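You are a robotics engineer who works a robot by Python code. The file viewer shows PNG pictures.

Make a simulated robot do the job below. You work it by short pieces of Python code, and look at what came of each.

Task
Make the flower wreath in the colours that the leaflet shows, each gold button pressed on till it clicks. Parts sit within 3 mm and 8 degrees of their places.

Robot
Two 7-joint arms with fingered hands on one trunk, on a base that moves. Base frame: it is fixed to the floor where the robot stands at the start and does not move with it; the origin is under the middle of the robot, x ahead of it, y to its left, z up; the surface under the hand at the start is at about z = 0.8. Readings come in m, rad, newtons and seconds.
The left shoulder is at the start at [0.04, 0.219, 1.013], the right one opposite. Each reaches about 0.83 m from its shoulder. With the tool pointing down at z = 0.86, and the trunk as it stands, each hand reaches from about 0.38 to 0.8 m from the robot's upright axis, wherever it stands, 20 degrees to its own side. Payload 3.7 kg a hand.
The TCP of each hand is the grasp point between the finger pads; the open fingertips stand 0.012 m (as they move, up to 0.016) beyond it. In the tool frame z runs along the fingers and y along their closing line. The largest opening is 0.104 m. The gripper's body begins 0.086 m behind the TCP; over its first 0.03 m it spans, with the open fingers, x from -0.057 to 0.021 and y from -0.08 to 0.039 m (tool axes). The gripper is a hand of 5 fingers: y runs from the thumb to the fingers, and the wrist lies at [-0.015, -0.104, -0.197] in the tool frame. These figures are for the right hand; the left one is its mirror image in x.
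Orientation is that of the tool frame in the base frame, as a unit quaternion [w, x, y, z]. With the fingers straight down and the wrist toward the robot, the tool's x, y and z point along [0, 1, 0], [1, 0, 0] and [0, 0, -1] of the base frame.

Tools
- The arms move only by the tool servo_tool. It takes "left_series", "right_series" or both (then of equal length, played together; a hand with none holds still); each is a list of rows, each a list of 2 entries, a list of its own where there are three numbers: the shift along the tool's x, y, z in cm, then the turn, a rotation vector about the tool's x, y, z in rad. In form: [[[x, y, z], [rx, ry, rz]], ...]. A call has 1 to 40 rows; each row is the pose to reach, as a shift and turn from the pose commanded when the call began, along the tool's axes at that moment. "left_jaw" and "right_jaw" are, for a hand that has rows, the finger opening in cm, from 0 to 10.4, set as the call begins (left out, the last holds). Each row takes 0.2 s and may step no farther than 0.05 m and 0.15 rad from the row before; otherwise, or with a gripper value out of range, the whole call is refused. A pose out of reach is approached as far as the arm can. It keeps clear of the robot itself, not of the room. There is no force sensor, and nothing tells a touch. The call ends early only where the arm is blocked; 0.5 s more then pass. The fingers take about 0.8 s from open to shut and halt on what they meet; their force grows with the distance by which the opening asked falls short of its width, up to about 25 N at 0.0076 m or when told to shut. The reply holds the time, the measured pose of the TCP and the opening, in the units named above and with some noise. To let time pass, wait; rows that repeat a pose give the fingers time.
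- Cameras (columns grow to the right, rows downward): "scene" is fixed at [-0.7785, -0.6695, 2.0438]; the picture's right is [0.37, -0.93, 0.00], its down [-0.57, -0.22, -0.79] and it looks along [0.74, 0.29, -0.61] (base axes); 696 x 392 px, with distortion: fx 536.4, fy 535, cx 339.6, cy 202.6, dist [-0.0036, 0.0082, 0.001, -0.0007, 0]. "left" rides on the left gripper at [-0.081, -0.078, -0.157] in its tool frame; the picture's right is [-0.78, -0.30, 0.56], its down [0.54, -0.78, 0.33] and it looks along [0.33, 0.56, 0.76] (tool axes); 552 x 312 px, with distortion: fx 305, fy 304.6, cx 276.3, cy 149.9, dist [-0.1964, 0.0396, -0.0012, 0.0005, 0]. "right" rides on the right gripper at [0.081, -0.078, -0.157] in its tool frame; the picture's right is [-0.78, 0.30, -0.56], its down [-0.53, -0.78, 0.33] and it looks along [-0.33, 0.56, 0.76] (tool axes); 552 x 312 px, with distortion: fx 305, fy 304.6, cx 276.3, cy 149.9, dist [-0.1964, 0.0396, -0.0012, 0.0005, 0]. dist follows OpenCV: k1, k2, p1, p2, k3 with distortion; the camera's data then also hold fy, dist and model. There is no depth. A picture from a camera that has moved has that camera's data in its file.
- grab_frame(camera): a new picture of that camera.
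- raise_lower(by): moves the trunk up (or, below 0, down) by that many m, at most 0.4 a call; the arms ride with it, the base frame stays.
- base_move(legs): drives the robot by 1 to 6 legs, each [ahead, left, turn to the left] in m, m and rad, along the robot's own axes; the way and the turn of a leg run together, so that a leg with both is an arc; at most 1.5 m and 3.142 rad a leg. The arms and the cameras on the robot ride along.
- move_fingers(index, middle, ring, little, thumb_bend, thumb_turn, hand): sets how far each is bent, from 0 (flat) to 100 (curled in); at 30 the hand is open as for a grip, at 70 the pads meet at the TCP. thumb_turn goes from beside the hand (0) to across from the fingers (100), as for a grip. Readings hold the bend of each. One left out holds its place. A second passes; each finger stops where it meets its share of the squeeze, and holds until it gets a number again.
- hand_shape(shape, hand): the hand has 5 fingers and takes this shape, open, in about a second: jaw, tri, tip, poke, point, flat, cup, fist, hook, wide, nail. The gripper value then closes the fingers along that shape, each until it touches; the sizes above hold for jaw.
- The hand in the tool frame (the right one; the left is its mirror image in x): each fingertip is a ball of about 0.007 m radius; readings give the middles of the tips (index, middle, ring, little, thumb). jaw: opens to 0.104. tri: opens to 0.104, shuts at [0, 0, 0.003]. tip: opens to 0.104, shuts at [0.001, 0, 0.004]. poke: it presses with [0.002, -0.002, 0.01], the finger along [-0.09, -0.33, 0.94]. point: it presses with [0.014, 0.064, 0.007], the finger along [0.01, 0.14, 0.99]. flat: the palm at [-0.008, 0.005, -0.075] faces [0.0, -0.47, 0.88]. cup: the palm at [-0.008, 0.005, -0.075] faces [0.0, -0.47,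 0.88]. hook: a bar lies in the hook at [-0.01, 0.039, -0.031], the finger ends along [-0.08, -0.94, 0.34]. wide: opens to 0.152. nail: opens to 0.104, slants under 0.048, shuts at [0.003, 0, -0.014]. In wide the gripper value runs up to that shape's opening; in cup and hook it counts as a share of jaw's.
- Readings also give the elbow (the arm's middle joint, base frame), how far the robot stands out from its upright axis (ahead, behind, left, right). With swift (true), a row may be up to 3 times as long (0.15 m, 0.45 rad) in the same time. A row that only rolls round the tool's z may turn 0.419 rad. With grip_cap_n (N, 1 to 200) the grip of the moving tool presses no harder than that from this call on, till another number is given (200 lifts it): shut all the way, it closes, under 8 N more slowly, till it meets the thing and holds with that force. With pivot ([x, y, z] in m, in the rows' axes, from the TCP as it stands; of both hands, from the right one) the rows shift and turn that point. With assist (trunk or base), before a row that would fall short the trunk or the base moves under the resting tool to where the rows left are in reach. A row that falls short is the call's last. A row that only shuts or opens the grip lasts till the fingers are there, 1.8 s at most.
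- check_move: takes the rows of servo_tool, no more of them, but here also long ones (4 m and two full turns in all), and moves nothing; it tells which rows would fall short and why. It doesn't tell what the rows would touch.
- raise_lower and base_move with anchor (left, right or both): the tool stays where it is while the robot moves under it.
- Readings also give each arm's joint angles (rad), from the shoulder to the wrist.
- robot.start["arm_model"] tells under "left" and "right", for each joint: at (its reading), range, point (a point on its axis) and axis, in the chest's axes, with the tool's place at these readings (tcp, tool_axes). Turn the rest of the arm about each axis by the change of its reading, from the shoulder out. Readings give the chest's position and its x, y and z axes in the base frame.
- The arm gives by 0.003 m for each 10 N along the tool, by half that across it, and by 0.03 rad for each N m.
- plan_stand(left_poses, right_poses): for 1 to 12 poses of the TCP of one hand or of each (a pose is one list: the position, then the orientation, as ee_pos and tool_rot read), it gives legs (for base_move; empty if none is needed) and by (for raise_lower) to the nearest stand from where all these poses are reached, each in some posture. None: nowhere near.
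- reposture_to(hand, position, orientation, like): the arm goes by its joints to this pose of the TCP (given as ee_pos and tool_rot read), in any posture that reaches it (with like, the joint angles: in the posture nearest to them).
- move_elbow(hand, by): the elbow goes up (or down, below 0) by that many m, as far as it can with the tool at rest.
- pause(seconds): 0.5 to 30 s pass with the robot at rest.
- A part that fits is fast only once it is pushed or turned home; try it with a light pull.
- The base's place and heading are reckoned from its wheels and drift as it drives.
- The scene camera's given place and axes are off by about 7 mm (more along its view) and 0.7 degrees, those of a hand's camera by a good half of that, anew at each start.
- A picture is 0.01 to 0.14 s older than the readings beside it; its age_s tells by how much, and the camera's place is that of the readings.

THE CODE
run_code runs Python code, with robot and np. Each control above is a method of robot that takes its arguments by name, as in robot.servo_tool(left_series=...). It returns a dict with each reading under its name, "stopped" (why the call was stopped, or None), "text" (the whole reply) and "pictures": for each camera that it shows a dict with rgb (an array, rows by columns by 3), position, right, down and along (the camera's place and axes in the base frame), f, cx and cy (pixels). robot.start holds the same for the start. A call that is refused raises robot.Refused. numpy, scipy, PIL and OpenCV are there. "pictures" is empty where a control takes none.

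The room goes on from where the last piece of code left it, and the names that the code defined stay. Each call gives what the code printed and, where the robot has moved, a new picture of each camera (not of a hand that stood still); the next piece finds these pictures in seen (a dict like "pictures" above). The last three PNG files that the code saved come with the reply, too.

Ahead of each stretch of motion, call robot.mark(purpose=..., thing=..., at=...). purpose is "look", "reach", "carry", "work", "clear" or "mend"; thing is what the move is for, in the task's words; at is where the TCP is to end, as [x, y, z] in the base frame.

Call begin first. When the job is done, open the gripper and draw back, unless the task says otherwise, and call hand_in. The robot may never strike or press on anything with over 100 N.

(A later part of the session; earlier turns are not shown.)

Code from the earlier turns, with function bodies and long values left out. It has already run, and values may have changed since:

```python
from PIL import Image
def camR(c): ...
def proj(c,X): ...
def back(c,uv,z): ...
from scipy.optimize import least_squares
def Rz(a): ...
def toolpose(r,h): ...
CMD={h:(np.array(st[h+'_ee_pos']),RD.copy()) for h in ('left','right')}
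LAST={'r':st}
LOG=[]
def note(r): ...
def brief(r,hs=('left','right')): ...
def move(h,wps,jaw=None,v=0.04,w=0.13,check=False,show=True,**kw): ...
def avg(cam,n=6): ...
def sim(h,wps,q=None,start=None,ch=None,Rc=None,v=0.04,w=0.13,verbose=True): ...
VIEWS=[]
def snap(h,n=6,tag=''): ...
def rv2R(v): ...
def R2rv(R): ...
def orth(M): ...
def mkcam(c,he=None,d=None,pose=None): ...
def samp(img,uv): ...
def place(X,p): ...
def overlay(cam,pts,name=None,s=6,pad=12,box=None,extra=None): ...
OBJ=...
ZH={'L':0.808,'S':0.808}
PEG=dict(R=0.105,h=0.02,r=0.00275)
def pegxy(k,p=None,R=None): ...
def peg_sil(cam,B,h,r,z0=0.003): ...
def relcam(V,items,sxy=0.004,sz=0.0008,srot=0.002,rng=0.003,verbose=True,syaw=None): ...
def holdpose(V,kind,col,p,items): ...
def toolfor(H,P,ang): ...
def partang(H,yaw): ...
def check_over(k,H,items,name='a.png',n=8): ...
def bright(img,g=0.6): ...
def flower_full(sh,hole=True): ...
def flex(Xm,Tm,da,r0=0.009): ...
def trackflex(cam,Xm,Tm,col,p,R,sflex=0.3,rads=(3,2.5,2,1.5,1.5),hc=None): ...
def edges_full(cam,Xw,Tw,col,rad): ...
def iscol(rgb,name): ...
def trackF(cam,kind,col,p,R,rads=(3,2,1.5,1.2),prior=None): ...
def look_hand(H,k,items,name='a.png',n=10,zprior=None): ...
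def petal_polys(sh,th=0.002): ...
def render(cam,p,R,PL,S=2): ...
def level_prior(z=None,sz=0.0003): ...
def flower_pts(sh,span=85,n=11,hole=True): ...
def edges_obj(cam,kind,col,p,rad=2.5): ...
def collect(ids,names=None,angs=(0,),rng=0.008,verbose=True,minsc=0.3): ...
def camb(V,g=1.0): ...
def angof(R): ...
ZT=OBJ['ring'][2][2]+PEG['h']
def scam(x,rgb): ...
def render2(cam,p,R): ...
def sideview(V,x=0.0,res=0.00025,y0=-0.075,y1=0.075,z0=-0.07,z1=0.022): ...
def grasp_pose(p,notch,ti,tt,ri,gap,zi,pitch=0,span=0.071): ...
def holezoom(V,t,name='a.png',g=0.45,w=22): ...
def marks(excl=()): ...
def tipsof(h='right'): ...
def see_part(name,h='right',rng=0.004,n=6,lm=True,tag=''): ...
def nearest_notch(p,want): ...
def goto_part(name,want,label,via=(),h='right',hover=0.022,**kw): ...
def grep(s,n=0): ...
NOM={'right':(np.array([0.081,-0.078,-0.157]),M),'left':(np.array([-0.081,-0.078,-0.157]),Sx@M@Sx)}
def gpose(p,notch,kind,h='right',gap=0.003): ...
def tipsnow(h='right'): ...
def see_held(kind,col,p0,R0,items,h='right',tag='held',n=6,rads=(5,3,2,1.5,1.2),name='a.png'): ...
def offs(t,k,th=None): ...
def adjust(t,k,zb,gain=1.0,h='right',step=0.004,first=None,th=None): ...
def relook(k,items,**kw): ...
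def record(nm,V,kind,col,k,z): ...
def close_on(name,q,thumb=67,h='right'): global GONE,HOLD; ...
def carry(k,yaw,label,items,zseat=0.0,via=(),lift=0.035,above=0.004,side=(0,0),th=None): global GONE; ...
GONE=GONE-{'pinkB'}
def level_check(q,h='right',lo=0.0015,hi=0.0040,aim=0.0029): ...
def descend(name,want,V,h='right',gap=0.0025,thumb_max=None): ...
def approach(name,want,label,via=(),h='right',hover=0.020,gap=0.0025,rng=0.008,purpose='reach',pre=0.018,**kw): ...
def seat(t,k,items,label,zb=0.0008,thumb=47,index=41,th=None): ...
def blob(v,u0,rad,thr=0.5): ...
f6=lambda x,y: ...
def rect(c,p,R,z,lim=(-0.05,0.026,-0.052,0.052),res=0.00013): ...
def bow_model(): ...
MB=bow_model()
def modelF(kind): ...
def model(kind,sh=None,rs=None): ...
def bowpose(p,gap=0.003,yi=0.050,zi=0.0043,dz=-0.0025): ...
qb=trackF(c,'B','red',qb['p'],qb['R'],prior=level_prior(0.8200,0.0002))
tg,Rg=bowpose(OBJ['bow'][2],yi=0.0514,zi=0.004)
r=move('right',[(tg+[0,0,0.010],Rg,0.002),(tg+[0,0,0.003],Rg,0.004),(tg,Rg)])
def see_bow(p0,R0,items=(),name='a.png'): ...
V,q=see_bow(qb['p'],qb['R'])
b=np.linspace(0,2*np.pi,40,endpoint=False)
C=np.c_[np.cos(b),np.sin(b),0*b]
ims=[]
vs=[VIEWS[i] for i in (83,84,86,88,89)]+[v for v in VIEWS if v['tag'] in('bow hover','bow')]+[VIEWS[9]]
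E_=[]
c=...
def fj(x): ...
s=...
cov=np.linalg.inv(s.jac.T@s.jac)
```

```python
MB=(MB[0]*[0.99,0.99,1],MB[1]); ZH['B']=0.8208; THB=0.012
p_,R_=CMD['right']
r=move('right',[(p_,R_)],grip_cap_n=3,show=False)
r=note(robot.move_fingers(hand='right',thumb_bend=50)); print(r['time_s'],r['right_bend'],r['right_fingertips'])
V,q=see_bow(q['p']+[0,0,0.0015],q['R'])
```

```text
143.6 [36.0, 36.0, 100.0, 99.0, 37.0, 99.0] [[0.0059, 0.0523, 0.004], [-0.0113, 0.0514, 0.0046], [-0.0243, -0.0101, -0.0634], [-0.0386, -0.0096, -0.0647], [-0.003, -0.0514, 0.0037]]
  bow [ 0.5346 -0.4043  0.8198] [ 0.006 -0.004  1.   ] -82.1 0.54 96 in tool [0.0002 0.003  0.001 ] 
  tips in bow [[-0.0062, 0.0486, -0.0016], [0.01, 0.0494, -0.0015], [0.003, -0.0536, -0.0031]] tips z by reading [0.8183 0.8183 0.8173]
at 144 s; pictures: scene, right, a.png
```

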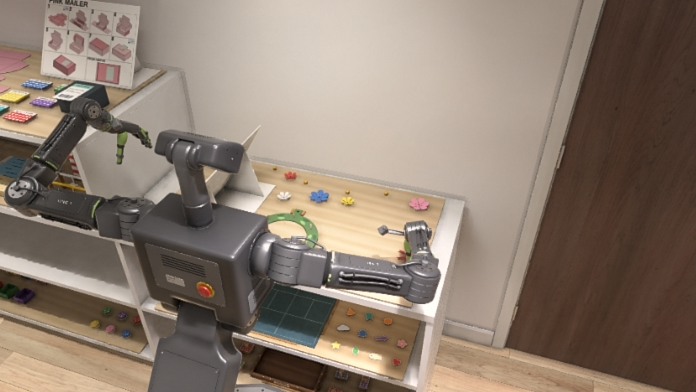

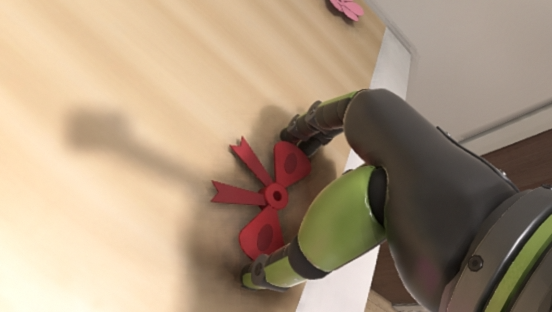

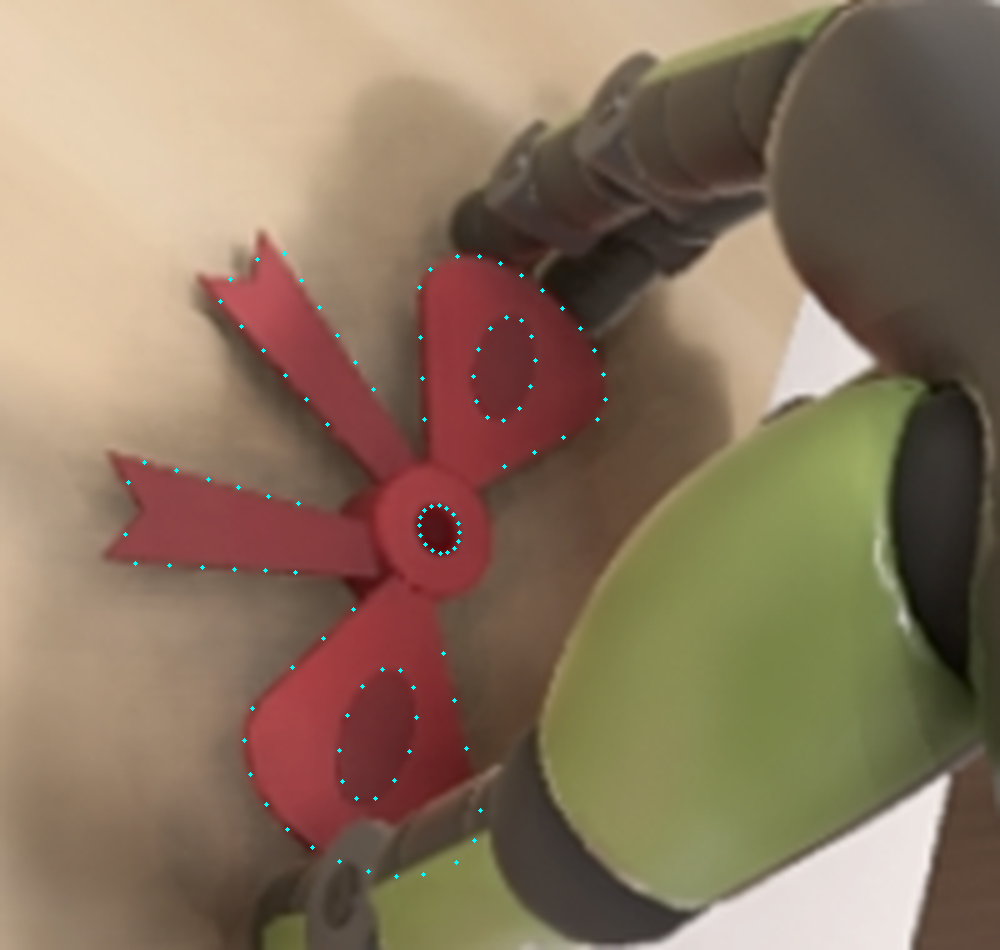

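```python
c=camb(V); u=blob(V,proj(c,q['p']),6.5); H0=back(c,u,0.8205)
q0=trackF(c,'B','red',H0,Rz(angof(q['R'])),prior=lambda p,R:np.r_[(p-H0)/0.00002,R[:2,2]/0.0003]); print(q0['p'].round(4),H0.round(4),q0['rms'])
X=MB[0].copy(); N=np.cross(MB[1],[0,0,1.])
for i in np.where(q0['ok'])[0]:
    a=proj(c,q0['R']@X[i]+q0['p']); g=(proj(c,q0['R']@(X[i]+N[i]*1e-4)+q0['p'])-a)@q0['n'][i]/1e-4
    X[i]+=N[i]*np.clip(((q0['e'][i]-a)@q0['n'][i])/g,-0.0012,0.0012)
MB=(X,MB[1]); V,q=see_bow(q0['p'],q0['R'])
HOLD=dict(pt=q['pt'],Rt=q['Rt'],kind='B',col='red',h='right',name='bow'); GONE=GONE|{'bow'}; THB=0.0117
k=0; items=['ring','on2','on3','on4']; ang=np.degrees(OBJ['ring'][2][3]); P=np.r_[pegxy(0)[:2],ZT+THB+0.004]; tg,Rg=toolfor(HOLD,P,ang); p_,R_=CMD['right']
W0=[(p_+[0,0,0.012],R_,0.008),(p_+[0.002,0.01,0.035],R_,0.025)]
f=lambda tg,Rg:[(tg+[-0.003,-0.02,0.02],Rg,0.035),(tg+[0,0,0.010],Rg,0.02),(tg,Rg,0.006)]
sim('right',W0+f(tg,Rg)+[(tg-[0,0,0.025],Rg)]); ck=move('right',W0+f(tg,Rg)+[(tg-[0,0,0.025],Rg)],check=True)
if 'every row is in reach' in ck['text']:
    robot.mark(purpose='carry',thing='bow',at=tg.tolist())
    r=move('right',W0,show=False); pt,Rt=CMD['right']; V,q=see_bow(pt+Rt@HOLD['pt'],Rt@HOLD['Rt'])
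    if q is not None and np.linalg.norm(q['pt']-HOLD['pt'])<0.0035 and q['R'][2,2]>0.995:
        HOLD.update(pt=q['pt'],Rt=q['Rt']); tg,Rg=toolfor(HOLD,P,ang); r=move('right',f(tg,Rg)); V,t=relook(k,items); print('bottom',(offs(t,k,THB)*1000).round(2))
```

```text
[ 0.5337 -0.4039  0.8205] [ 0.5337 -0.4039  0.8205] 0.502985682085249
  bow [ 0.5349 -0.4047  0.8189] [-0.008 -0.002  1.   ] -82.0 0.39 99 in tool [-0.0002  0.0032  0.0019] 
  tips in bow [[-0.0066, 0.0483, -0.0012], [0.0097, 0.0491, -0.0012], [0.0026, -0.0539, -0.0014]] tips z by reading [0.8183 0.8183 0.8173]
right err 0.0001 {'leaf': 0.159, 'wall': 0.239, 'box': 0.555, 'body': 0.07, 'table': 0.109, 'cam': 0.034} q [ 1.26 -0.04 -1.27  0.49  1.78 -1.19 -1.29] elbow [ 0.341 -0.188  1.074]
21 rows; every row is in reach
right fingertips at the last pose, as now bent (base frame): [[0.574, 0.093, 0.827], [0.591, 0.094, 0.827], [0.608, 0.032, 0.894], [0.621, 0.034, 0.896], [0.587, -0.01, 0.828]]
  bow [ 0.5401 -0.3925  0.8546] [0.016 0.054 0.998] -83.0 0.41 95 in tool [0.0011 0.0059 0.0014] 
  tips in bow [[-0.0066, 0.0497, 0.0], [0.0114, 0.0486, -0.0009], [0.0052, -0.0524, -0.0049]] tips z by reading [0.8538 0.8538 0.8518]
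t 149.3 stopped None base [-0.0015, 0.001, 0.003] chest [0.0023, 0.0034, 1.1641]
  right [0.5847 0.0384 0.8555] err mm [ 0.4 -0.1  0.4] rot err [ 0.    -0.001  0.001] w 0.0876 elbow [0.3469, -0.1862, 1.0885] q [1.309, -0.037, -1.286, 0.445, 1.873, -1.269, -1.306]
  landmarks [('ring', 105), ('on2', 95), ('on3', 70), ('on4', 16)] rms 0.26 d [ 0.3  0.5  0.1 -0.3 -2.4 -0.8]
  hub-peg [ 1.23  0.99 35.  ] bottom [ 1.42  0.99 29.  ] rigid [ 0.72  0.21 36.24] axis [-0.032 -0.001  0.999] rms 0.41 98 tips [(0.0496, 39.5, 0.0013), (0.0538, 32.8, -0.0029)]
   in-hand shift mm [-0.62  0.69  1.25] tilt change 1.64 ang 2.3
bottom [ 1.61  1.   23.3 ]
at 149 s; pictures: scene, right, a.png
```

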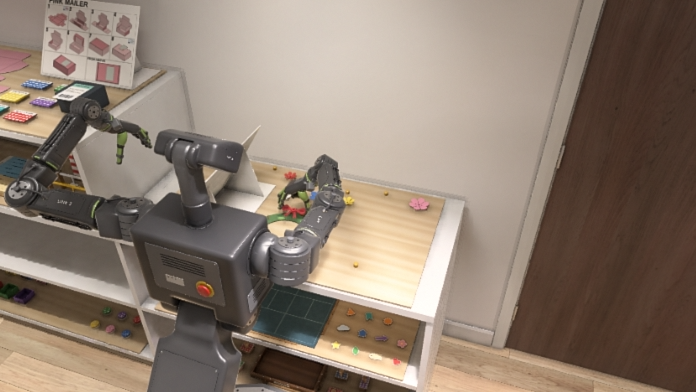

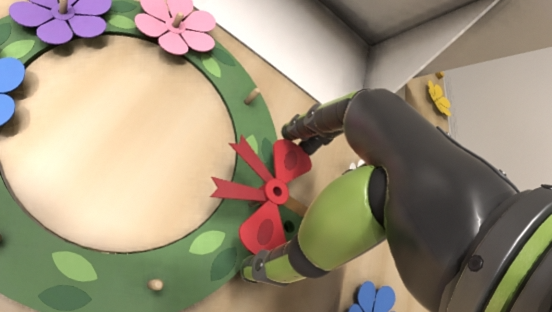

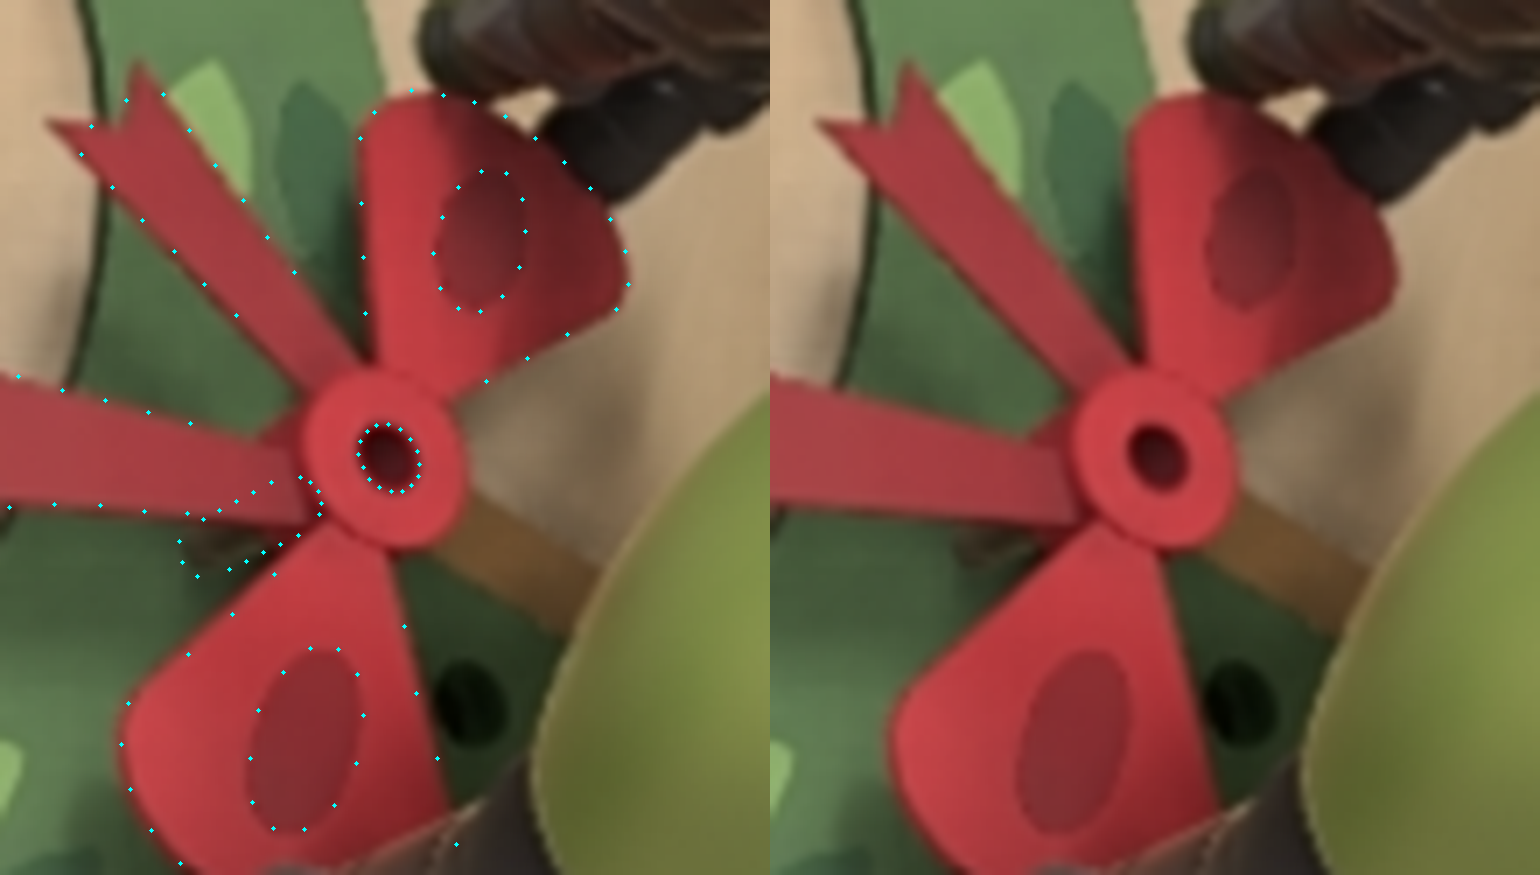

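```python
VB_=[v for v in VIEWS if v['tag'] in('bow',)]+[VIEWS[-1]]; print([(v['id'],v['r']['time_s']) for v in VB_])
MB0=bow_model(); Nn=np.cross(MB0[1],[0,0,1.]); far=np.r_[(Nn[:66]@[-1,-1,0])<-0.15,np.ones(40,bool)]
b=np.linspace(-1.2,1.2,9)+0.0; hubX=0.0093*np.c_[np.cos(b)*1,np.sin(b),0*b]; hubT=np.c_[-np.sin(b),np.cos(b),0*b]
XB=np.vstack([(MB0[0]*[.99,.99,1])[far],hubX[2:7]]); TB=np.vstack([MB0[1][far],hubT[2:7]]); print(XB.shape)
def edgesB(c,p,R,rad):
    Xw=XB@R.T+p; u=proj(c,Xw); t_=proj(c,Xw+TB@R.T*1e-4)-u; t_/=np.linalg.norm(t_,axis=1)[:,None]; n=np.c_[-t_[:,1],t_[:,0]]
    s=np.arange(-rad-1,rad+1.01,0.125); Pp=samp(c['rgb'],u[:,None]+n[:,None]*s[None,:,None])
    nf=far[:66].sum(); inner=np.zeros(len(XB),bool); inner[nf:nf+40]=True
    Lg=np.log(Pp+8); sig=np.where(inner[:,None],Lg[...,0],Lg[...,0]-Lg[...,1])   # brightness for dimples and hole, redness for the outline
    g=np.zeros_like(sig); g[:,4:-4]=sig[:,:-8]-sig[:,8:]
    j=g[:,8:-8].argmax(1)+8; I=np.arange(len(XB)); gm=g[I,j]; ok=(gm>np.where(inner,0.05,0.15))&(j>8)&(j<len(s)-9)
    w=np.clip(g-0.5*gm[:,None],0,None)*(np.abs(np.arange(len(s))[None]-j[:,None])<=8); off=(w*s).sum(1)/(w.sum(1)+1e-9)
    ok&=iscol(Pp[I,np.clip(j-10,0,None)],'red')
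    return ok,u+n*off[:,None],n
def trackB(c,p,R,prior=None,rads=(3,2,1.5)):
    for rad in rads:
        ok,e,n=edgesB(c,p,R,rad)
        f_=lambda x:np.r_[((proj(c,XB[ok]@(rv2R(x[3:])@R).T+p+x[:3])-e[ok])*n[ok]).sum(1),prior(p+x[:3],rv2R(x[3:])@R) if prior else []]
        s=least_squares(f_,np.zeros(6),loss='soft_l1',f_scale=0.2,x_scale=[1e-3]*3+[.03]*3); p=p+s.x[:3]; R=rv2R(s.x[3:])@R
    pt,Rt=c['tool']; return dict(p=p,R=R,ok=ok,e=e,n=n,rms=np.sqrt(np.mean(s.fun[:ok.sum()]**2)),pt=Rt.T@(p-pt),Rt=Rt.T@R,tool=(pt,Rt))
vref=[v for v in VIEWS if v['tag']=='bow hover']+VB_[:1]
for it in range(3):
    D=np.zeros(len(XB)); Cn=np.zeros(len(XB)); N=np.cross(TB,[0,0,1.])
    for v in vref:
        c=camb(v); qq=trackB(c,np.array([0.5305,-0.405,0.8205]),Rz(-82.5),prior=level_prior(0.8205,0.00002))
        a=proj(c,XB@qq['R'].T+qq['p']); g=((proj(c,(XB+N*1e-4)@qq['R'].T+qq['p'])-a)*qq['n']).sum(1)/1e-4
        D+=qq['ok']*((qq['e']-a)*qq['n']).sum(1)/g; Cn+=qq['ok']
    XB=XB+N*(D/np.maximum(Cn,1))[:,None]
for v in vref:
    qq=trackB(camb(v),np.array([0.5305,-0.405,0.8205]),Rz(-82.5)); print(v['id'],qq['p'].round(4),qq['R'][:,2].round(3),round(qq['rms'],2),qq['ok'].sum())
for v,(pt_,Rt_) in zip(VB_[1:],[([0.0002,0.003,0.001],None)]*2+[([0.001,0.0059,0.0014],None)]*2):
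    c=camb(v); pt,Rt=c['tool']; qq=trackB(c,pt+Rt@pt_,Rt@HOLD['Rt']); print(v['id'],qq['p'].round(4),qq['R'][:,2].round(3),round(qq['rms'],2),qq['ok'].sum(),'in tool',qq['pt'].round(4))
print('bottom',(offs(qq,0,THB)*1000).round(2))
```

```text
[(102, 142.0), (103, 143.6), (104, 143.6), (105, 144.9), (106, 149.3)]
(77, 3)
99 [ 0.5302 -0.4053  0.8204] [ 0.003 -0.006  1.   ] 0.17 74
100 [ 0.5301 -0.4052  0.8207] [0.004 0.005 1.   ] 0.13 74
101 [ 0.5302 -0.4046  0.82  ] [-0.003 -0.002  1.   ] 0.12 74
102 [ 0.5304 -0.4046  0.8208] [-0.004  0.003  1.   ] 0.26 73
103 [ 0.5334 -0.4036  0.8211] [0.009 0.008 1.   ] 0.32 72 in tool [ 0.0011  0.002  -0.0004]
104 [ 0.5334 -0.4036  0.8211] [0.007 0.007 1.   ] 0.29 72 in tool [ 0.0011  0.002  -0.0004]
105 [ 0.5401 -0.3923  0.8548] [0.015 0.041 0.999] 0.34 70 in tool [0.0013 0.0059 0.0011]
106 [0.583  0.0441 0.8548] [-0.034  0.012  0.999] 0.37 70 in tool [0.0016 0.0055 0.0006]
bottom [ 0.66 -0.35 25.35]
at 149 s; pictures: none, as the robot has not moved
```

```python
def relookB(items,name='a.png'):
    V=snap('right',10,'peg0'); (pt,Rt),d=relcam(V,items); c=camb(V); H=HOLD
    t=trackB(c,pt+Rt@H['pt'],Rt@H['Rt'],prior=lambda p,R:np.r_[((Rt.T@(p-pt))[2]-H['pt'][2])/0.0006])
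    t['slip']=t['pt']-H['pt']; t['dtilt']=np.degrees(np.arccos(np.clip(t['Rt'][:,2]@H['Rt'][:,2],-1,1)))
    print('  bottom',(offs(t,0,THB)*1000).round(2),'axis',t['R'][:,2].round(3),'ang',round(angof(t['R']),1),'rms',round(t['rms'],2),t['ok'].sum(),'slip',(t['slip']*1000).round(2),'dtilt',round(t['dtilt'],2))
    u=proj(c,t['p']).astype(int); box=(u[0]-45,u[1]-55,u[0]+45,u[1]+55)
    a=overlay(c,np.vstack([XB@t['R'].T+t['p'],peg_sil(c,pegxy(0),PEG['h'],0.003)[0]]),None,7,box=box); b=np.array(Image.fromarray(bright(c['rgb'],0.7)).crop(box).resize(a.shape[1::-1],Image.LANCZOS)); Image.fromarray(np.hstack([a,b])).save(name)
    return V,t
def level_adjust(t,k,zb,th,gain=0.85,h='right'):
    a=t['R'][:,2]; dR=rv2R(np.cross(a,[0,0,1.])); o=offs(t,k,th); p,R=CMD[h]; pt,Rt=t['tool']; bot=t['p']-th*a
    d=np.r_[-gain*o[:2],zb-o[2]]+(dR-np.eye(3))@(pt-bot)
    return move(h,[(p+d,dR@R,0.004)],show=False)
HOLD.update(pt=qq['pt'],Rt=qq['Rt']); t=qq
r=level_adjust(t,0,PEG['h']+0.0013,THB); V,t=relookB(items)
```

```text
landmarks [('ring', 111), ('on2', 98), ('on3', 80), ('on4', 17)] rms 0.28 d [ 0.1  0.8  0.  -0.8 -1.7 -0.8]
  bottom [ 0.6   0.38 22.15] axis [-0.008  0.     1.   ] ang 2.2 rms 0.42 71 slip [-0.01 -0.   -0.01] dtilt 0.56
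at 150 s; pictures: scene, right, a.png
```

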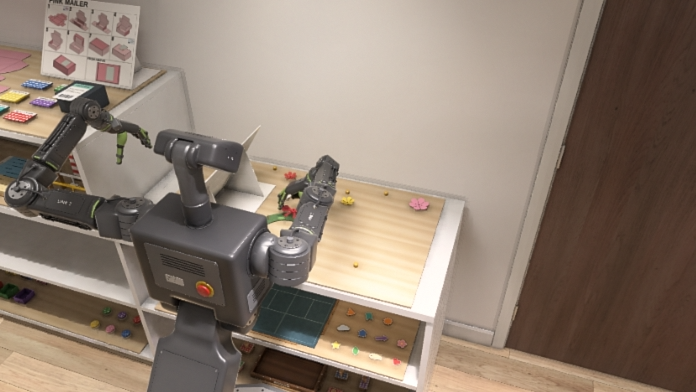

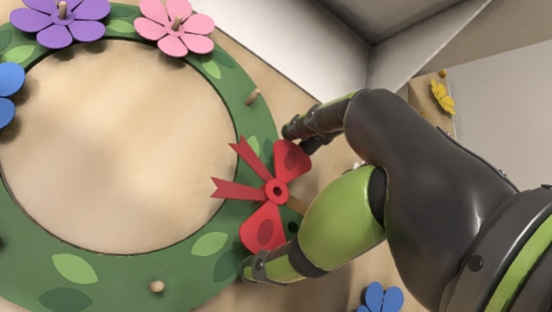

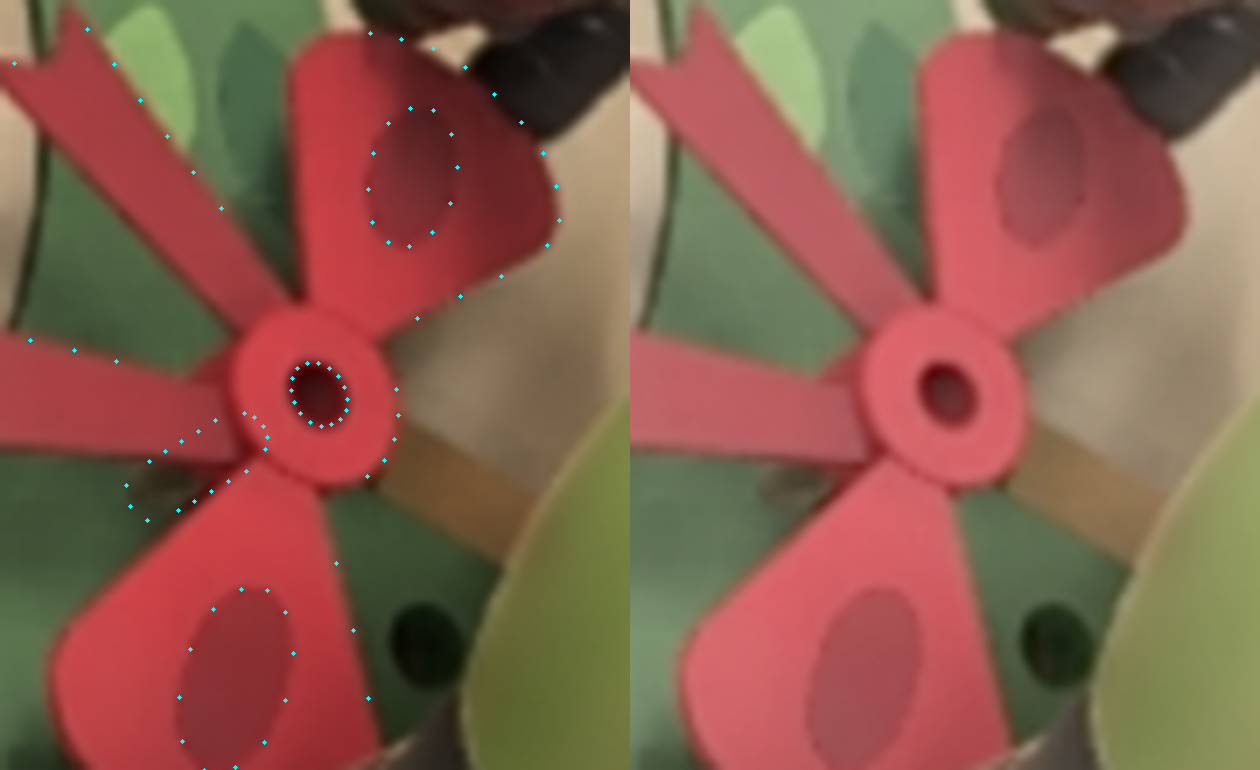

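```python
HOLD.update(pt=t['pt'],Rt=t['Rt'])
r=adjust(t,0,PEG['h']-0.0002,gain=0.8,th=THB); V,t=relookB(items); o=offs(t,0,THB)
if np.hypot(*o[:2])<0.0007 and t['dtilt']<1.5:
    HOLD.update(pt=t['pt'],Rt=t['Rt']); r=adjust(t,0,PEG['h']-0.0027,gain=0.5,th=THB); V,t=relookB(items)
```

```text
landmarks [('ring', 114), ('on2', 97), ('on3', 79), ('on4', 17)] rms 0.27 d [ 1.   1.  -0.  -0.4 -1.5 -0.1]
  bottom [-0.36  0.33 20.87] axis [-0.011  0.004  1.   ] ang 2.3 rms 0.48 72 slip [-0.01 -0.   -0.  ] dtilt 0.17
  landmarks [('ring', 108), ('on2', 96), ('on3', 71), ('on4', 17)] rms 0.28 d [ 0.1  0.9  0.8 -0.6 -1.4 -0.1]
  bottom [ 0.29  1.33 17.7 ] axis [-0.013  0.037  0.999] ang 2.4 rms 0.51 71 slip [-1.01  1.99 -0.14] dtilt 1.93
at 151 s; pictures: scene, right, a.png
```

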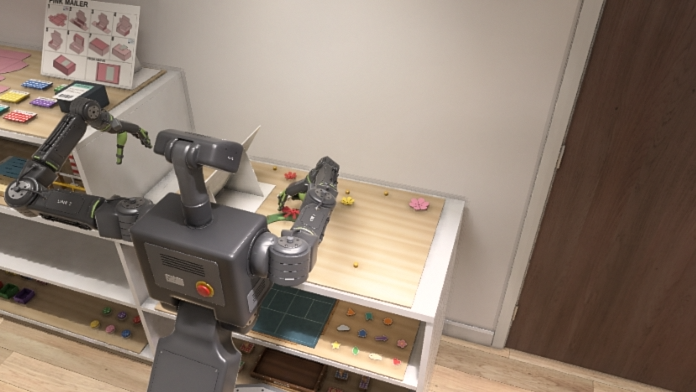

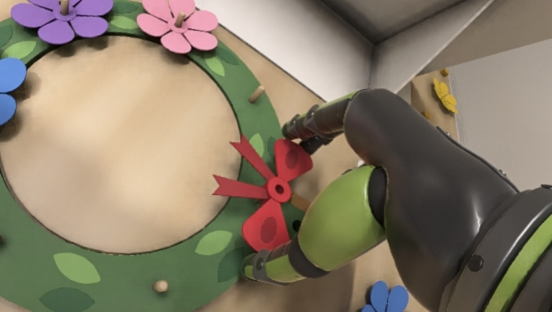

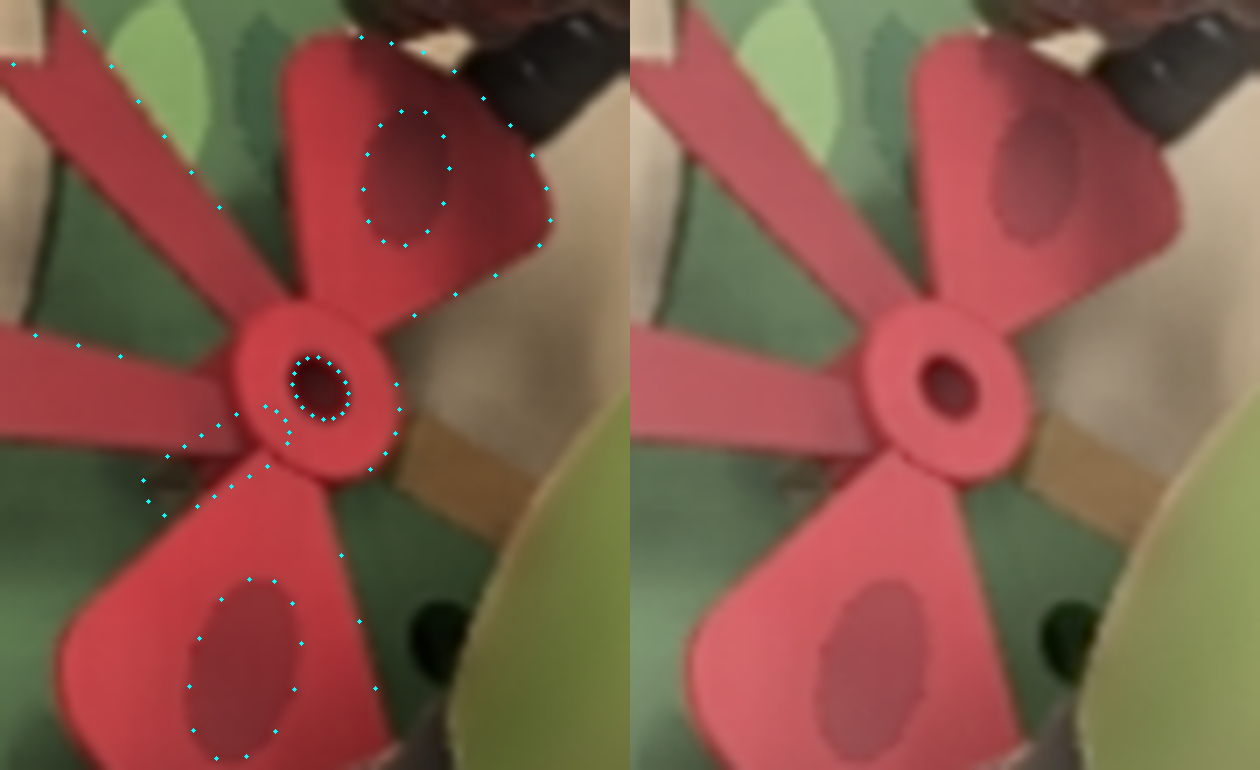

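```python
ims=[]
for v in VIEWS[-4:]:
    c=camb(v); pt,Rt=c['tool']; qq=trackB(c,pt+Rt@HOLD['pt'],Rt@HOLD['Rt'],rads=(5,3,2,1.5)); q2=trackF(c,'B','red',qq['p'],qq['R'])
    print(v['id'],'tool-peg',((pt-pegxy(0))*1000).round(2),'bottom',(offs(qq,0,THB)*1000).round(2),qq['R'][:,2].round(3),round(qq['rms'],2),qq['ok'].sum(),'in tool',qq['pt'].round(4),'| other',(offs(q2,0,THB)*1000).round(2),q2['R'][:,2].round(3))
    print('    ',np.array(v['r']['right_fingertips'])[[0,1,4]].tolist())
    ims.append(np.array(Image.fromarray(bright(v['rgb'],0.6)).crop((230,110,330,290)).resize((450,810),Image.LANCZOS)))
Image.fromarray(np.hstack(ims)).save('a.png')
```

```text
106 tool-peg [ 2.27 -5.61 37.32] bottom [ 0.67 -0.34 25.33] [-0.034  0.012  0.999] 0.37 70 in tool [0.0016 0.0055 0.0006] | other [ 1.61  1.   23.31] [-0.032 -0.001  0.999]
     [[0.0068, 0.0562, 0.0037], [-0.0121, 0.054, 0.0044], [-0.001, -0.0469, 0.0031]]
107 tool-peg [ 2.51 -5.02 33.98] bottom [ 0.53  0.22 22.39] [-0.01   0.002  1.   ] 0.42 71 in tool [0.0017 0.0054 0.0003] | other [ 1.57  2.15 19.62] [ 0.002 -0.021  1.   ]
     [[0.0068, 0.0562, 0.0037], [-0.0121, 0.054, 0.0044], [-0.001, -0.0469, 0.0031]]
108 tool-peg [ 1.51 -5.02 32.7 ] bottom [-0.38  0.28 20.95] [-0.011  0.005  1.   ] 0.48 72 in tool [0.0016 0.0055 0.0005] | other [ 0.61  2.07 18.35] [-0.004 -0.016  1.   ]
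     [[0.0068, 0.0562, 0.0037], [-0.0121, 0.054, 0.0044], [-0.001, -0.0469, 0.0031]]
109 tool-peg [ 1.25 -5.69 29.35] bottom [-0.7  -0.7  20.55] [-0.026  0.056  0.998] 0.47 71 in tool [ 0.0021  0.0059 -0.0024] | other [ 0.36  1.22 17.85] [-0.021  0.035  0.999]
     [[0.006, 0.0573, 0.0046], [-0.0121, 0.054, 0.0044], [-0.0023, -0.045, 0.0041]]
at 151 s; pictures: a.png
```

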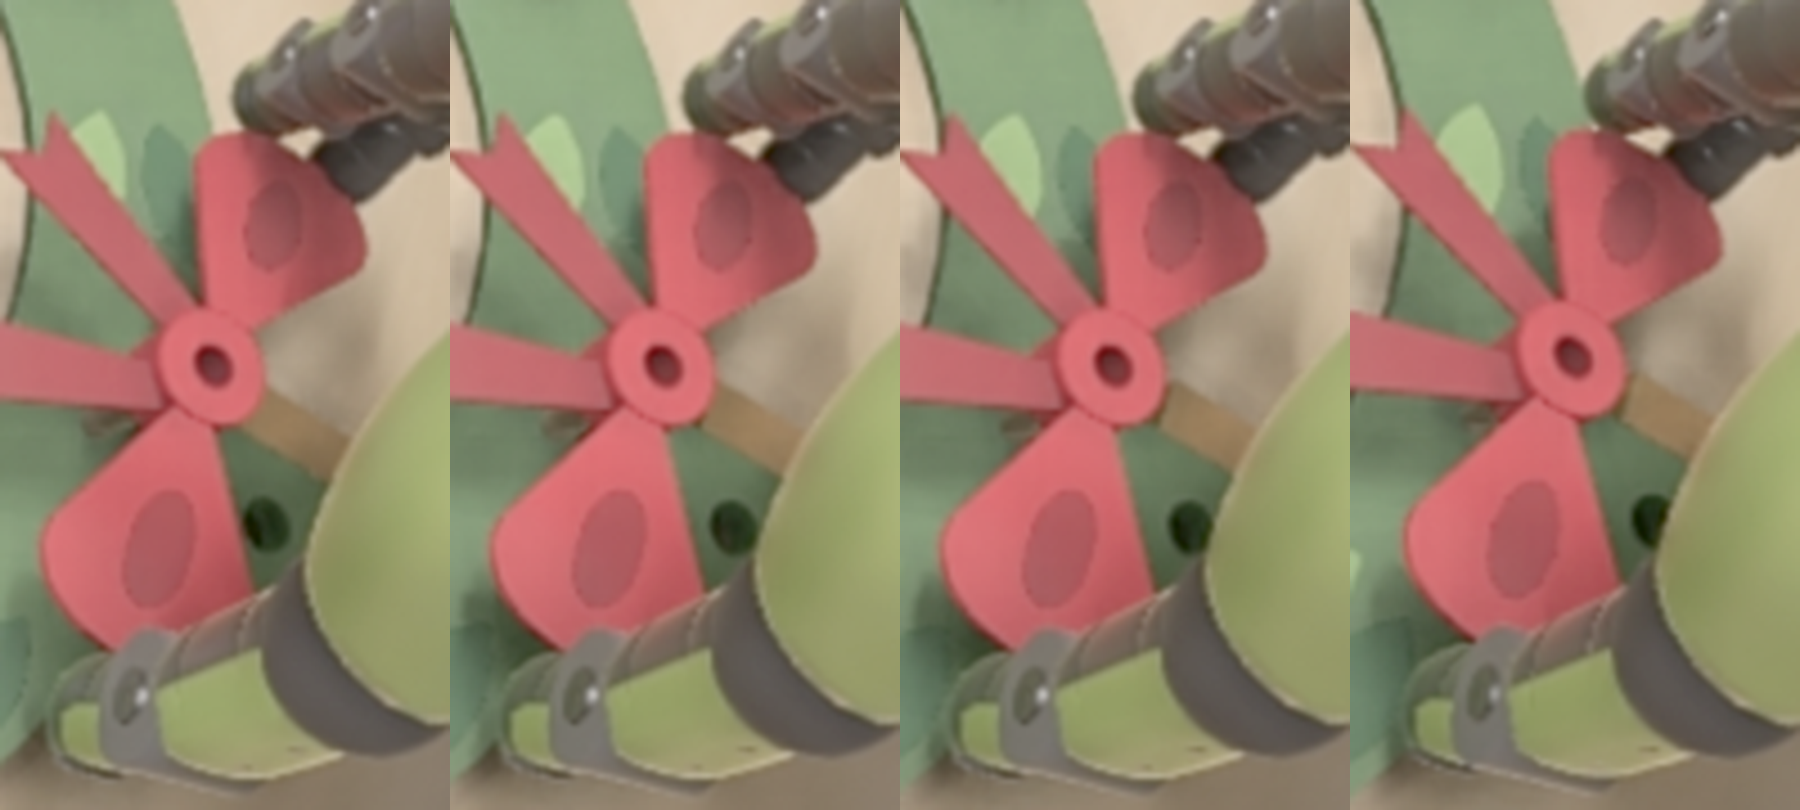

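```python
def relookB(items,name='a.png'):
    V=snap('right',10,'peg0'); (pt,Rt),d=relcam(V,items,verbose=False); c=camb(V); H=HOLD
    t=trackB(c,pt+Rt@H['pt'],Rt@H['Rt'],rads=(5,3,2,1.5))
    t['slip']=t['pt']-H['pt']; t['dtilt']=np.degrees(np.arccos(np.clip(t['Rt'][:,2]@H['Rt'][:,2],-1,1)))
    print('  tool',((pt-pegxy(0))*1000).round(2),'bottom',(offs(t,0,THB)*1000).round(2),'axis',t['R'][:,2].round(3),'ang',round(angof(t['R']),1),'rms',round(t['rms'],2),t['ok'].sum(),'slip',(t['slip']*1000).round(2),'dtilt',round(t['dtilt'],2))
    u=proj(c,t['p']).astype(int); box=(u[0]-45,u[1]-55,u[0]+45,u[1]+55)
    a=overlay(c,np.vstack([XB@t['R'].T+t['p'],peg_sil(c,pegxy(0),PEG['h'],0.003)[0]]),None,7,box=box); b=np.array(Image.fromarray(bright(c['rgb'],0.7)).crop(box).resize(a.shape[1::-1],Image.LANCZOS)); Image.fromarray(np.hstack([a,b])).save(name)
    return V,t
t=qq; HOLD.update(pt=t['pt'],Rt=t['Rt'])
robot.mark(purpose='mend',thing='bow',at=(CMD['right'][0]+[0.0007,0.0007,0.0015]).tolist())
t2=dict(t); a_=t['R'][:,2]*[0.7,0.7,1]; t2['R']=rv2R(np.cross(t['R'][:,2],a_/np.linalg.norm(a_)))@t['R']
r=level_adjust(t2,0,PEG['h']+0.0016,THB,gain=1.0); V,t=relookB(items)
```

```text
tool [ 1.37 -6.22 28.19] bottom [-0.35 -0.36 18.89] axis [-0.012  0.042  0.999] ang 2.4 rms 0.52 74 slip [-0.49  0.67  0.55] dtilt 0.69
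at 152 s; pictures: scene, a.png
```

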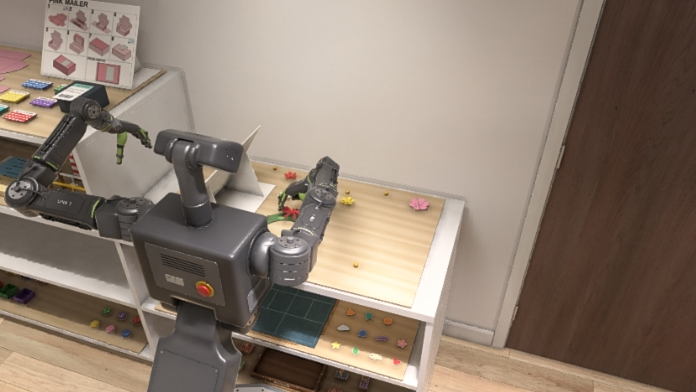

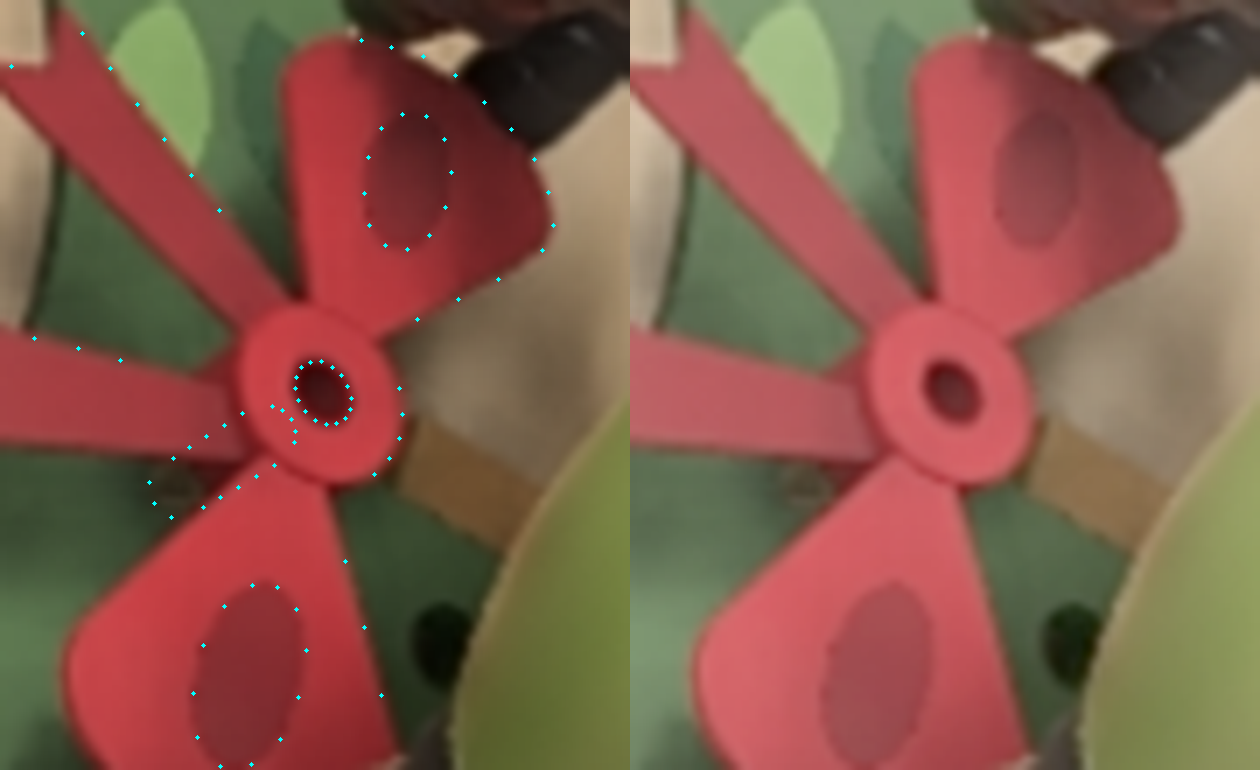

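```python
brief(r,('right',)); print(r['text'][:200])
for x in LOG[-6:]: print(x['time_s'],x['right_ee_pos'],x['right_tool_rot'],x['right_joint angles'],x['chest position'],x['stopped'])
for v in VIEWS[-5:]: print(v['id'],((v['cmd'][0]-pegxy(0))*1000).round(2),((v['T'][0]-pegxy(0))*1000).round(2),(v['d']*1000).round(1))
```

```text
t 151.5 stopped None base [-0.0015, 0.001, 0.003] chest [0.0028, 0.0022, 1.1649]
  right [0.5844 0.0379 0.8461] err mm [-0.4 -0.4 -2.1] rot err [-0.036 -0.021 -0.001] w 0.0871 elbow [0.3424, -0.1586, 1.0922] q [1.318, -0.124, -1.257, 0.241, 1.895, -1.321, -1.412]
time_s: 151.5
left_ee_pos: [0.3612, 0.4895, 1.12]
left_tool_rot: [0.002, 0.777, 0.629, -0.001]
left_gripper_width: 0.1037
left_shape: jaw
left_bend: [30.0, 30.0, 30.0, 30.0, 30.0, 97.0]
left_fingertip
144.9 [0.535, -0.3941, 0.8565] [0.006, 0.65, 0.76, 0.006] [1.122, 1.225, -1.342, 1.597, 1.218, -0.738, 0.316] [0.0019, -0.0004, 1.1603] None
149.3 [0.5847, 0.0384, 0.8555] [-0.025, -0.036, 0.999, 0.019] [1.309, -0.037, -1.286, 0.445, 1.873, -1.269, -1.306] [0.0023, 0.0034, 1.1641] None
150.1 [0.5848, 0.0389, 0.8504] [-0.042, -0.036, 0.998, 0.027] [1.335, -0.152, -1.255, 0.183, 1.904, -1.339, -1.435] [0.0023, 0.0038, 1.1641] None
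150.4 [0.5835, 0.0383, 0.8507] [-0.041, -0.036, 0.998, 0.025] [1.328, -0.138, -1.257, 0.216, 1.899, -1.332, -1.419] [0.0023, 0.0039, 1.1641] None
151.1 [0.5844, 0.0382, 0.8463] [-0.041, -0.035, 0.998, 0.027] [1.318, -0.124, -1.257, 0.241, 1.897, -1.321, -1.412] [0.0028, 0.0023, 1.1649] None
151.5 [0.5844, 0.0379, 0.8461] [-0.041, -0.035, 0.998, 0.027] [1.318, -0.124, -1.257, 0.241, 1.895, -1.321, -1.412] [0.0028, 0.0022, 1.1649] None
106 [ 1.55 -5.83 37.37] [ 1.97 -6.08 37.19] [ 0.3  0.5  0.1 -0.3 -2.4 -0.8]
107 [ 1.4  -5.67 33.79] [ 2.44 -5.8  33.97] [ 0.1  0.8  0.  -0.8 -1.7 -0.8]
108 [ 0.92 -5.98 32.04] [ 0.54 -6.05 32.72] [ 1.   1.  -0.  -0.4 -1.5 -0.1]
109 [ 1.1  -6.14 29.07] [ 1.15 -6.58 28.53] [ 0.1  0.9  0.8 -0.6 -1.4 -0.1]
110 [ 2.04 -5.98 30.48] [ 1.46 -6.73 28.9 ] [-0.1  0.5 -0.7 -5.7 -3.5 -0. ]
at 152 s; pictures: none, as the robot has not moved
```

```python
print(r['text'])
c=avg('right',4); Rk=orth(camR(c).T@NOM['right'][1]); pk=c['position']-Rk@NOM['right'][0]
print(((pk-pegxy(0))*1000).round(2),R2rv(Rk@CMD['right'][1].T).round(4))
c=VIEWS[110]; Rk=orth(camR(c).T@NOM['right'][1]); pk=c['position']-Rk@NOM['right'][0]
print(((pk-pegxy(0))*1000).round(2),R2rv(Rk@CMD['right'][1].T).round(4))
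print(robot.check_move(right_series=[[[0,0,0],[0,0,0]]])['text'])
p_,R_=CMD['right']; print((np.array(r['right_fingertips'])@R_.T+p_).round(4)); p_,R_=toolpose(r,'right'); print((np.array(r['right_fingertips'])@R_.T+p_).round(4))
```

```text
time_s: 151.5
left_ee_pos: [0.3612, 0.4895, 1.12]
left_tool_rot: [0.002, 0.777, 0.629, -0.001]
left_gripper_width: 0.1037
left_shape: jaw
left_bend: [30.0, 30.0, 30.0, 30.0, 30.0, 97.0]
left_fingertips: [[-0.0057, 0.0578, 0.0034], [0.0112, 0.0594, 0.0045], [0.0286, 0.06, 0.0001], [0.0431, 0.0571, -0.0187], [0.0001, -0.0595, 0.0018]]
left_joint angles: [1.443, 1.756, -0.942, 1.822, 1.791, -1.401, -0.086]
left_elbow: [0.0005, 0.5331, 1.1844]
right_ee_pos: [0.5844, 0.0379, 0.8461]
right_tool_rot: [-0.041, -0.035, 0.998, 0.027]
right_gripper_width: 0.0871
right_shape: fingers
right_bend: [32.0, 34.0, 100.0, 99.0, 39.0, 100.0]
right_fingertips: [[0.0055, 0.0565, 0.0023], [-0.0121, 0.054, 0.0044], [-0.0243, -0.0101, -0.0634], [-0.0386, -0.0096, -0.0647], [-0.0031, -0.0457, 0.0025]]
right_joint angles: [1.318, -0.124, -1.257, 0.241, 1.895, -1.321, -1.412]
right_elbow: [0.3424, -0.1586, 1.0922]
right joints allow a turn about the tool's z of: [0.0, 0.0]
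trunk travel left (down, up): [-0.4, 0.071]
robot x, y, heading: [-0.0015, 0.001, 0.003]
stands out: [0.667, 0.342, 0.595, 0.276]
chest position: [0.0028, 0.0022, 1.1649]
chest axes: [[1.0, 0.0, -0.0018], [0.0, 1.0, -0.0026], [0.0018, 0.0026, 1.0]]
[ 0.72 -7.79 27.88] [-0.0397 -0.0219  0.001 ]
[ 0.72 -7.79 27.88] [-0.0397 -0.0219  0.001 ]
every row is in reach
right fingertips at the last pose, as now bent (base frame): [[0.572, 0.095, 0.848], [0.59, 0.093, 0.845], [0.614, 0.027, 0.907], [0.627, 0.029, 0.908], [0.588, -0.006, 0.841]]
[[ 0.5753  0.0942  0.8518]
 [ 0.5927  0.0933  0.8478]
 [ 0.6163  0.0247  0.9077]
 [ 0.6306  0.0261  0.9076]
 [ 0.5907 -0.0066  0.8411]]
[[ 0.5749  0.0939  0.8475]
 [ 0.5924  0.0928  0.8438]
 [ 0.6146  0.0264  0.9067]
 [ 0.6288  0.0278  0.9069]
 [ 0.5904 -0.0073  0.8408]]
at 152 s; pictures: scene
```

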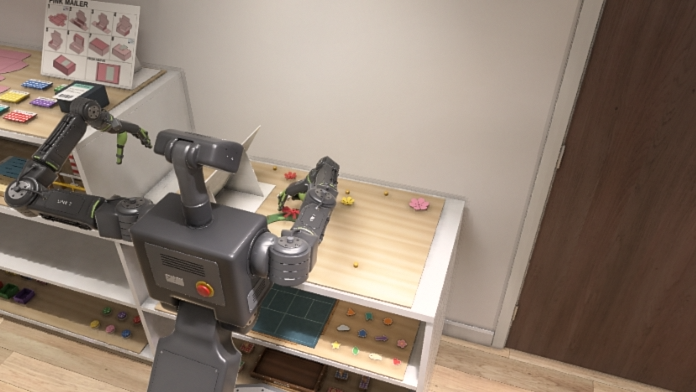

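```python
CMD['right']=(VIEWS[109]['cmd'][0].copy(),VIEWS[109]['cmd'][1].copy())
p_,R_=CMD['right']; print((np.array(r['right_fingertips'])@R_.T+p_).round(4)[[0,1,4]],p_)
# read the commanded pose itself: ask for far shifts and turns and see where the tips would be
def cmd_probe(h='right'):
    def tips(row):
        c=robot.check_move(**{h+'_series':[row]}); return np.array(c[[k for k in c if 'fingertips' in k][0]]),c['text'].split('\n')[0]
    return tips
tp=cmd_probe()
for row in ([[0,0,0],[0,0,0]],[[0,-10,0],[0,0,0]],[[10,0,0],[0,0,0]],[[10,0,-10],[0,0,0]]):
    a,tx=tp(row); print(row[0],a[[0,4]].tolist(),tx,'mine',(np.array(r['right_fingertips'])[[0,4]]@R_.T+p_+R_@np.array(row[0])/100).round(4).tolist())
V=snap('right',10,'peg0'); (pt,Rt),d=relcam(V,items); c=camb(V); t=trackB(c,pt+Rt@HOLD['pt'],Rt@HOLD['Rt'],rads=(5,3,2,1.5)); print((offs(t,0,THB)*1000).round(2),t['R'][:,2].round(3),((pt-pegxy(0))*1000).round(2),t['pt'].round(4))
```

```text
[[ 0.5743  0.0942  0.848 ]
 [ 0.5918  0.0931  0.8444]
 [ 0.5899 -0.007   0.8416]] [0.58386964 0.03817526 0.84681621]
[0, 0, 0] [[0.572, 0.095, 0.848], [0.588, -0.006, 0.841]] every row is in reach mine [[0.5743, 0.0942, 0.848], [0.5899, -0.007, 0.8416]]
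[0, -10, 0] [[0.579, -0.005, 0.842], [0.595, -0.106, 0.835]] every row is in reach mine [[0.5812, -0.0054, 0.8426], [0.5967, -0.1066, 0.8362]]
[10, 0, 0] [[0.473, 0.087, 0.856], [0.489, -0.014, 0.849]] every row is in reach mine [[0.4749, 0.0869, 0.8564], [0.4905, -0.0143, 0.8499]]
[10, 0, -10] [[0.482, 0.082, 0.956], [0.498, -0.019, 0.949]] every row is in reach mine [[0.4836, 0.0821, 0.9559], [0.4992, -0.0191, 0.9494]]
  landmarks [('ring', 109), ('on2', 95), ('on3', 72), ('on4', 18)] rms 0.28 d [ 0.1  0.8  0.7 -0.4 -1.3 -0.1]
[-0.5  -0.29 19.92] [-0.015  0.051  0.999] [ 1.22 -6.   29.18] [ 0.0016  0.0065 -0.0019]
at 152 s; pictures: scene
```

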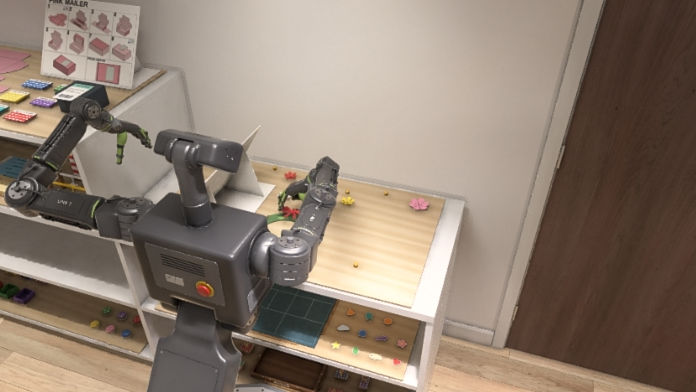

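```python
HOLD.update(pt=(t['pt']+HOLD['pt'])/2,Rt=t['Rt'])
p_,R_=CMD['right']; pt,Rt=t['tool']; bot=t['p']-THB*t['R'][:,2]; dR=rv2R(np.array([0.042,0,0]))
d=np.array([0.0006,0.0005,0.0012])+(dR-np.eye(3))@(pt-bot); print(d)
ck=move('right',[(p_+d,dR@R_)],check=True)
if 'every row is in reach' in ck['text']:
    r=move('right',[(p_+d,dR@R_)]); V,t=relookB(items)
```

```text
[0.0006     0.00011622 0.00095213]
1 rows; every row is in reach
right fingertips at the last pose, as now bent (base frame): [[0.573, 0.095, 0.851], [0.591, 0.093, 0.848], [0.614, 0.024, 0.907], [0.627, 0.026, 0.908], [0.589, -0.006, 0.84]]
t 152.3 stopped None base [-0.0015, 0.001, 0.003] chest [0.0015, 0.0033, 1.1616]
  right [0.583  0.0385 0.8489] err mm [-1.5  0.2  1.1] rot err [ 0.003  0.004 -0.001] w 0.0866 elbow [0.3431, -0.1605, 1.093] q [1.325, -0.122, -1.307, 0.213, 1.998, -1.328, -1.449]
  tool [ 1.57 -6.47 30.86] bottom [-0.41 -0.43 21.47] axis [-0.049  0.023  0.999] ang 1.8 rms 0.51 74 slip [0.41 0.42 0.7 ] dtilt 2.5
at 152 s; pictures: scene, a.png
```

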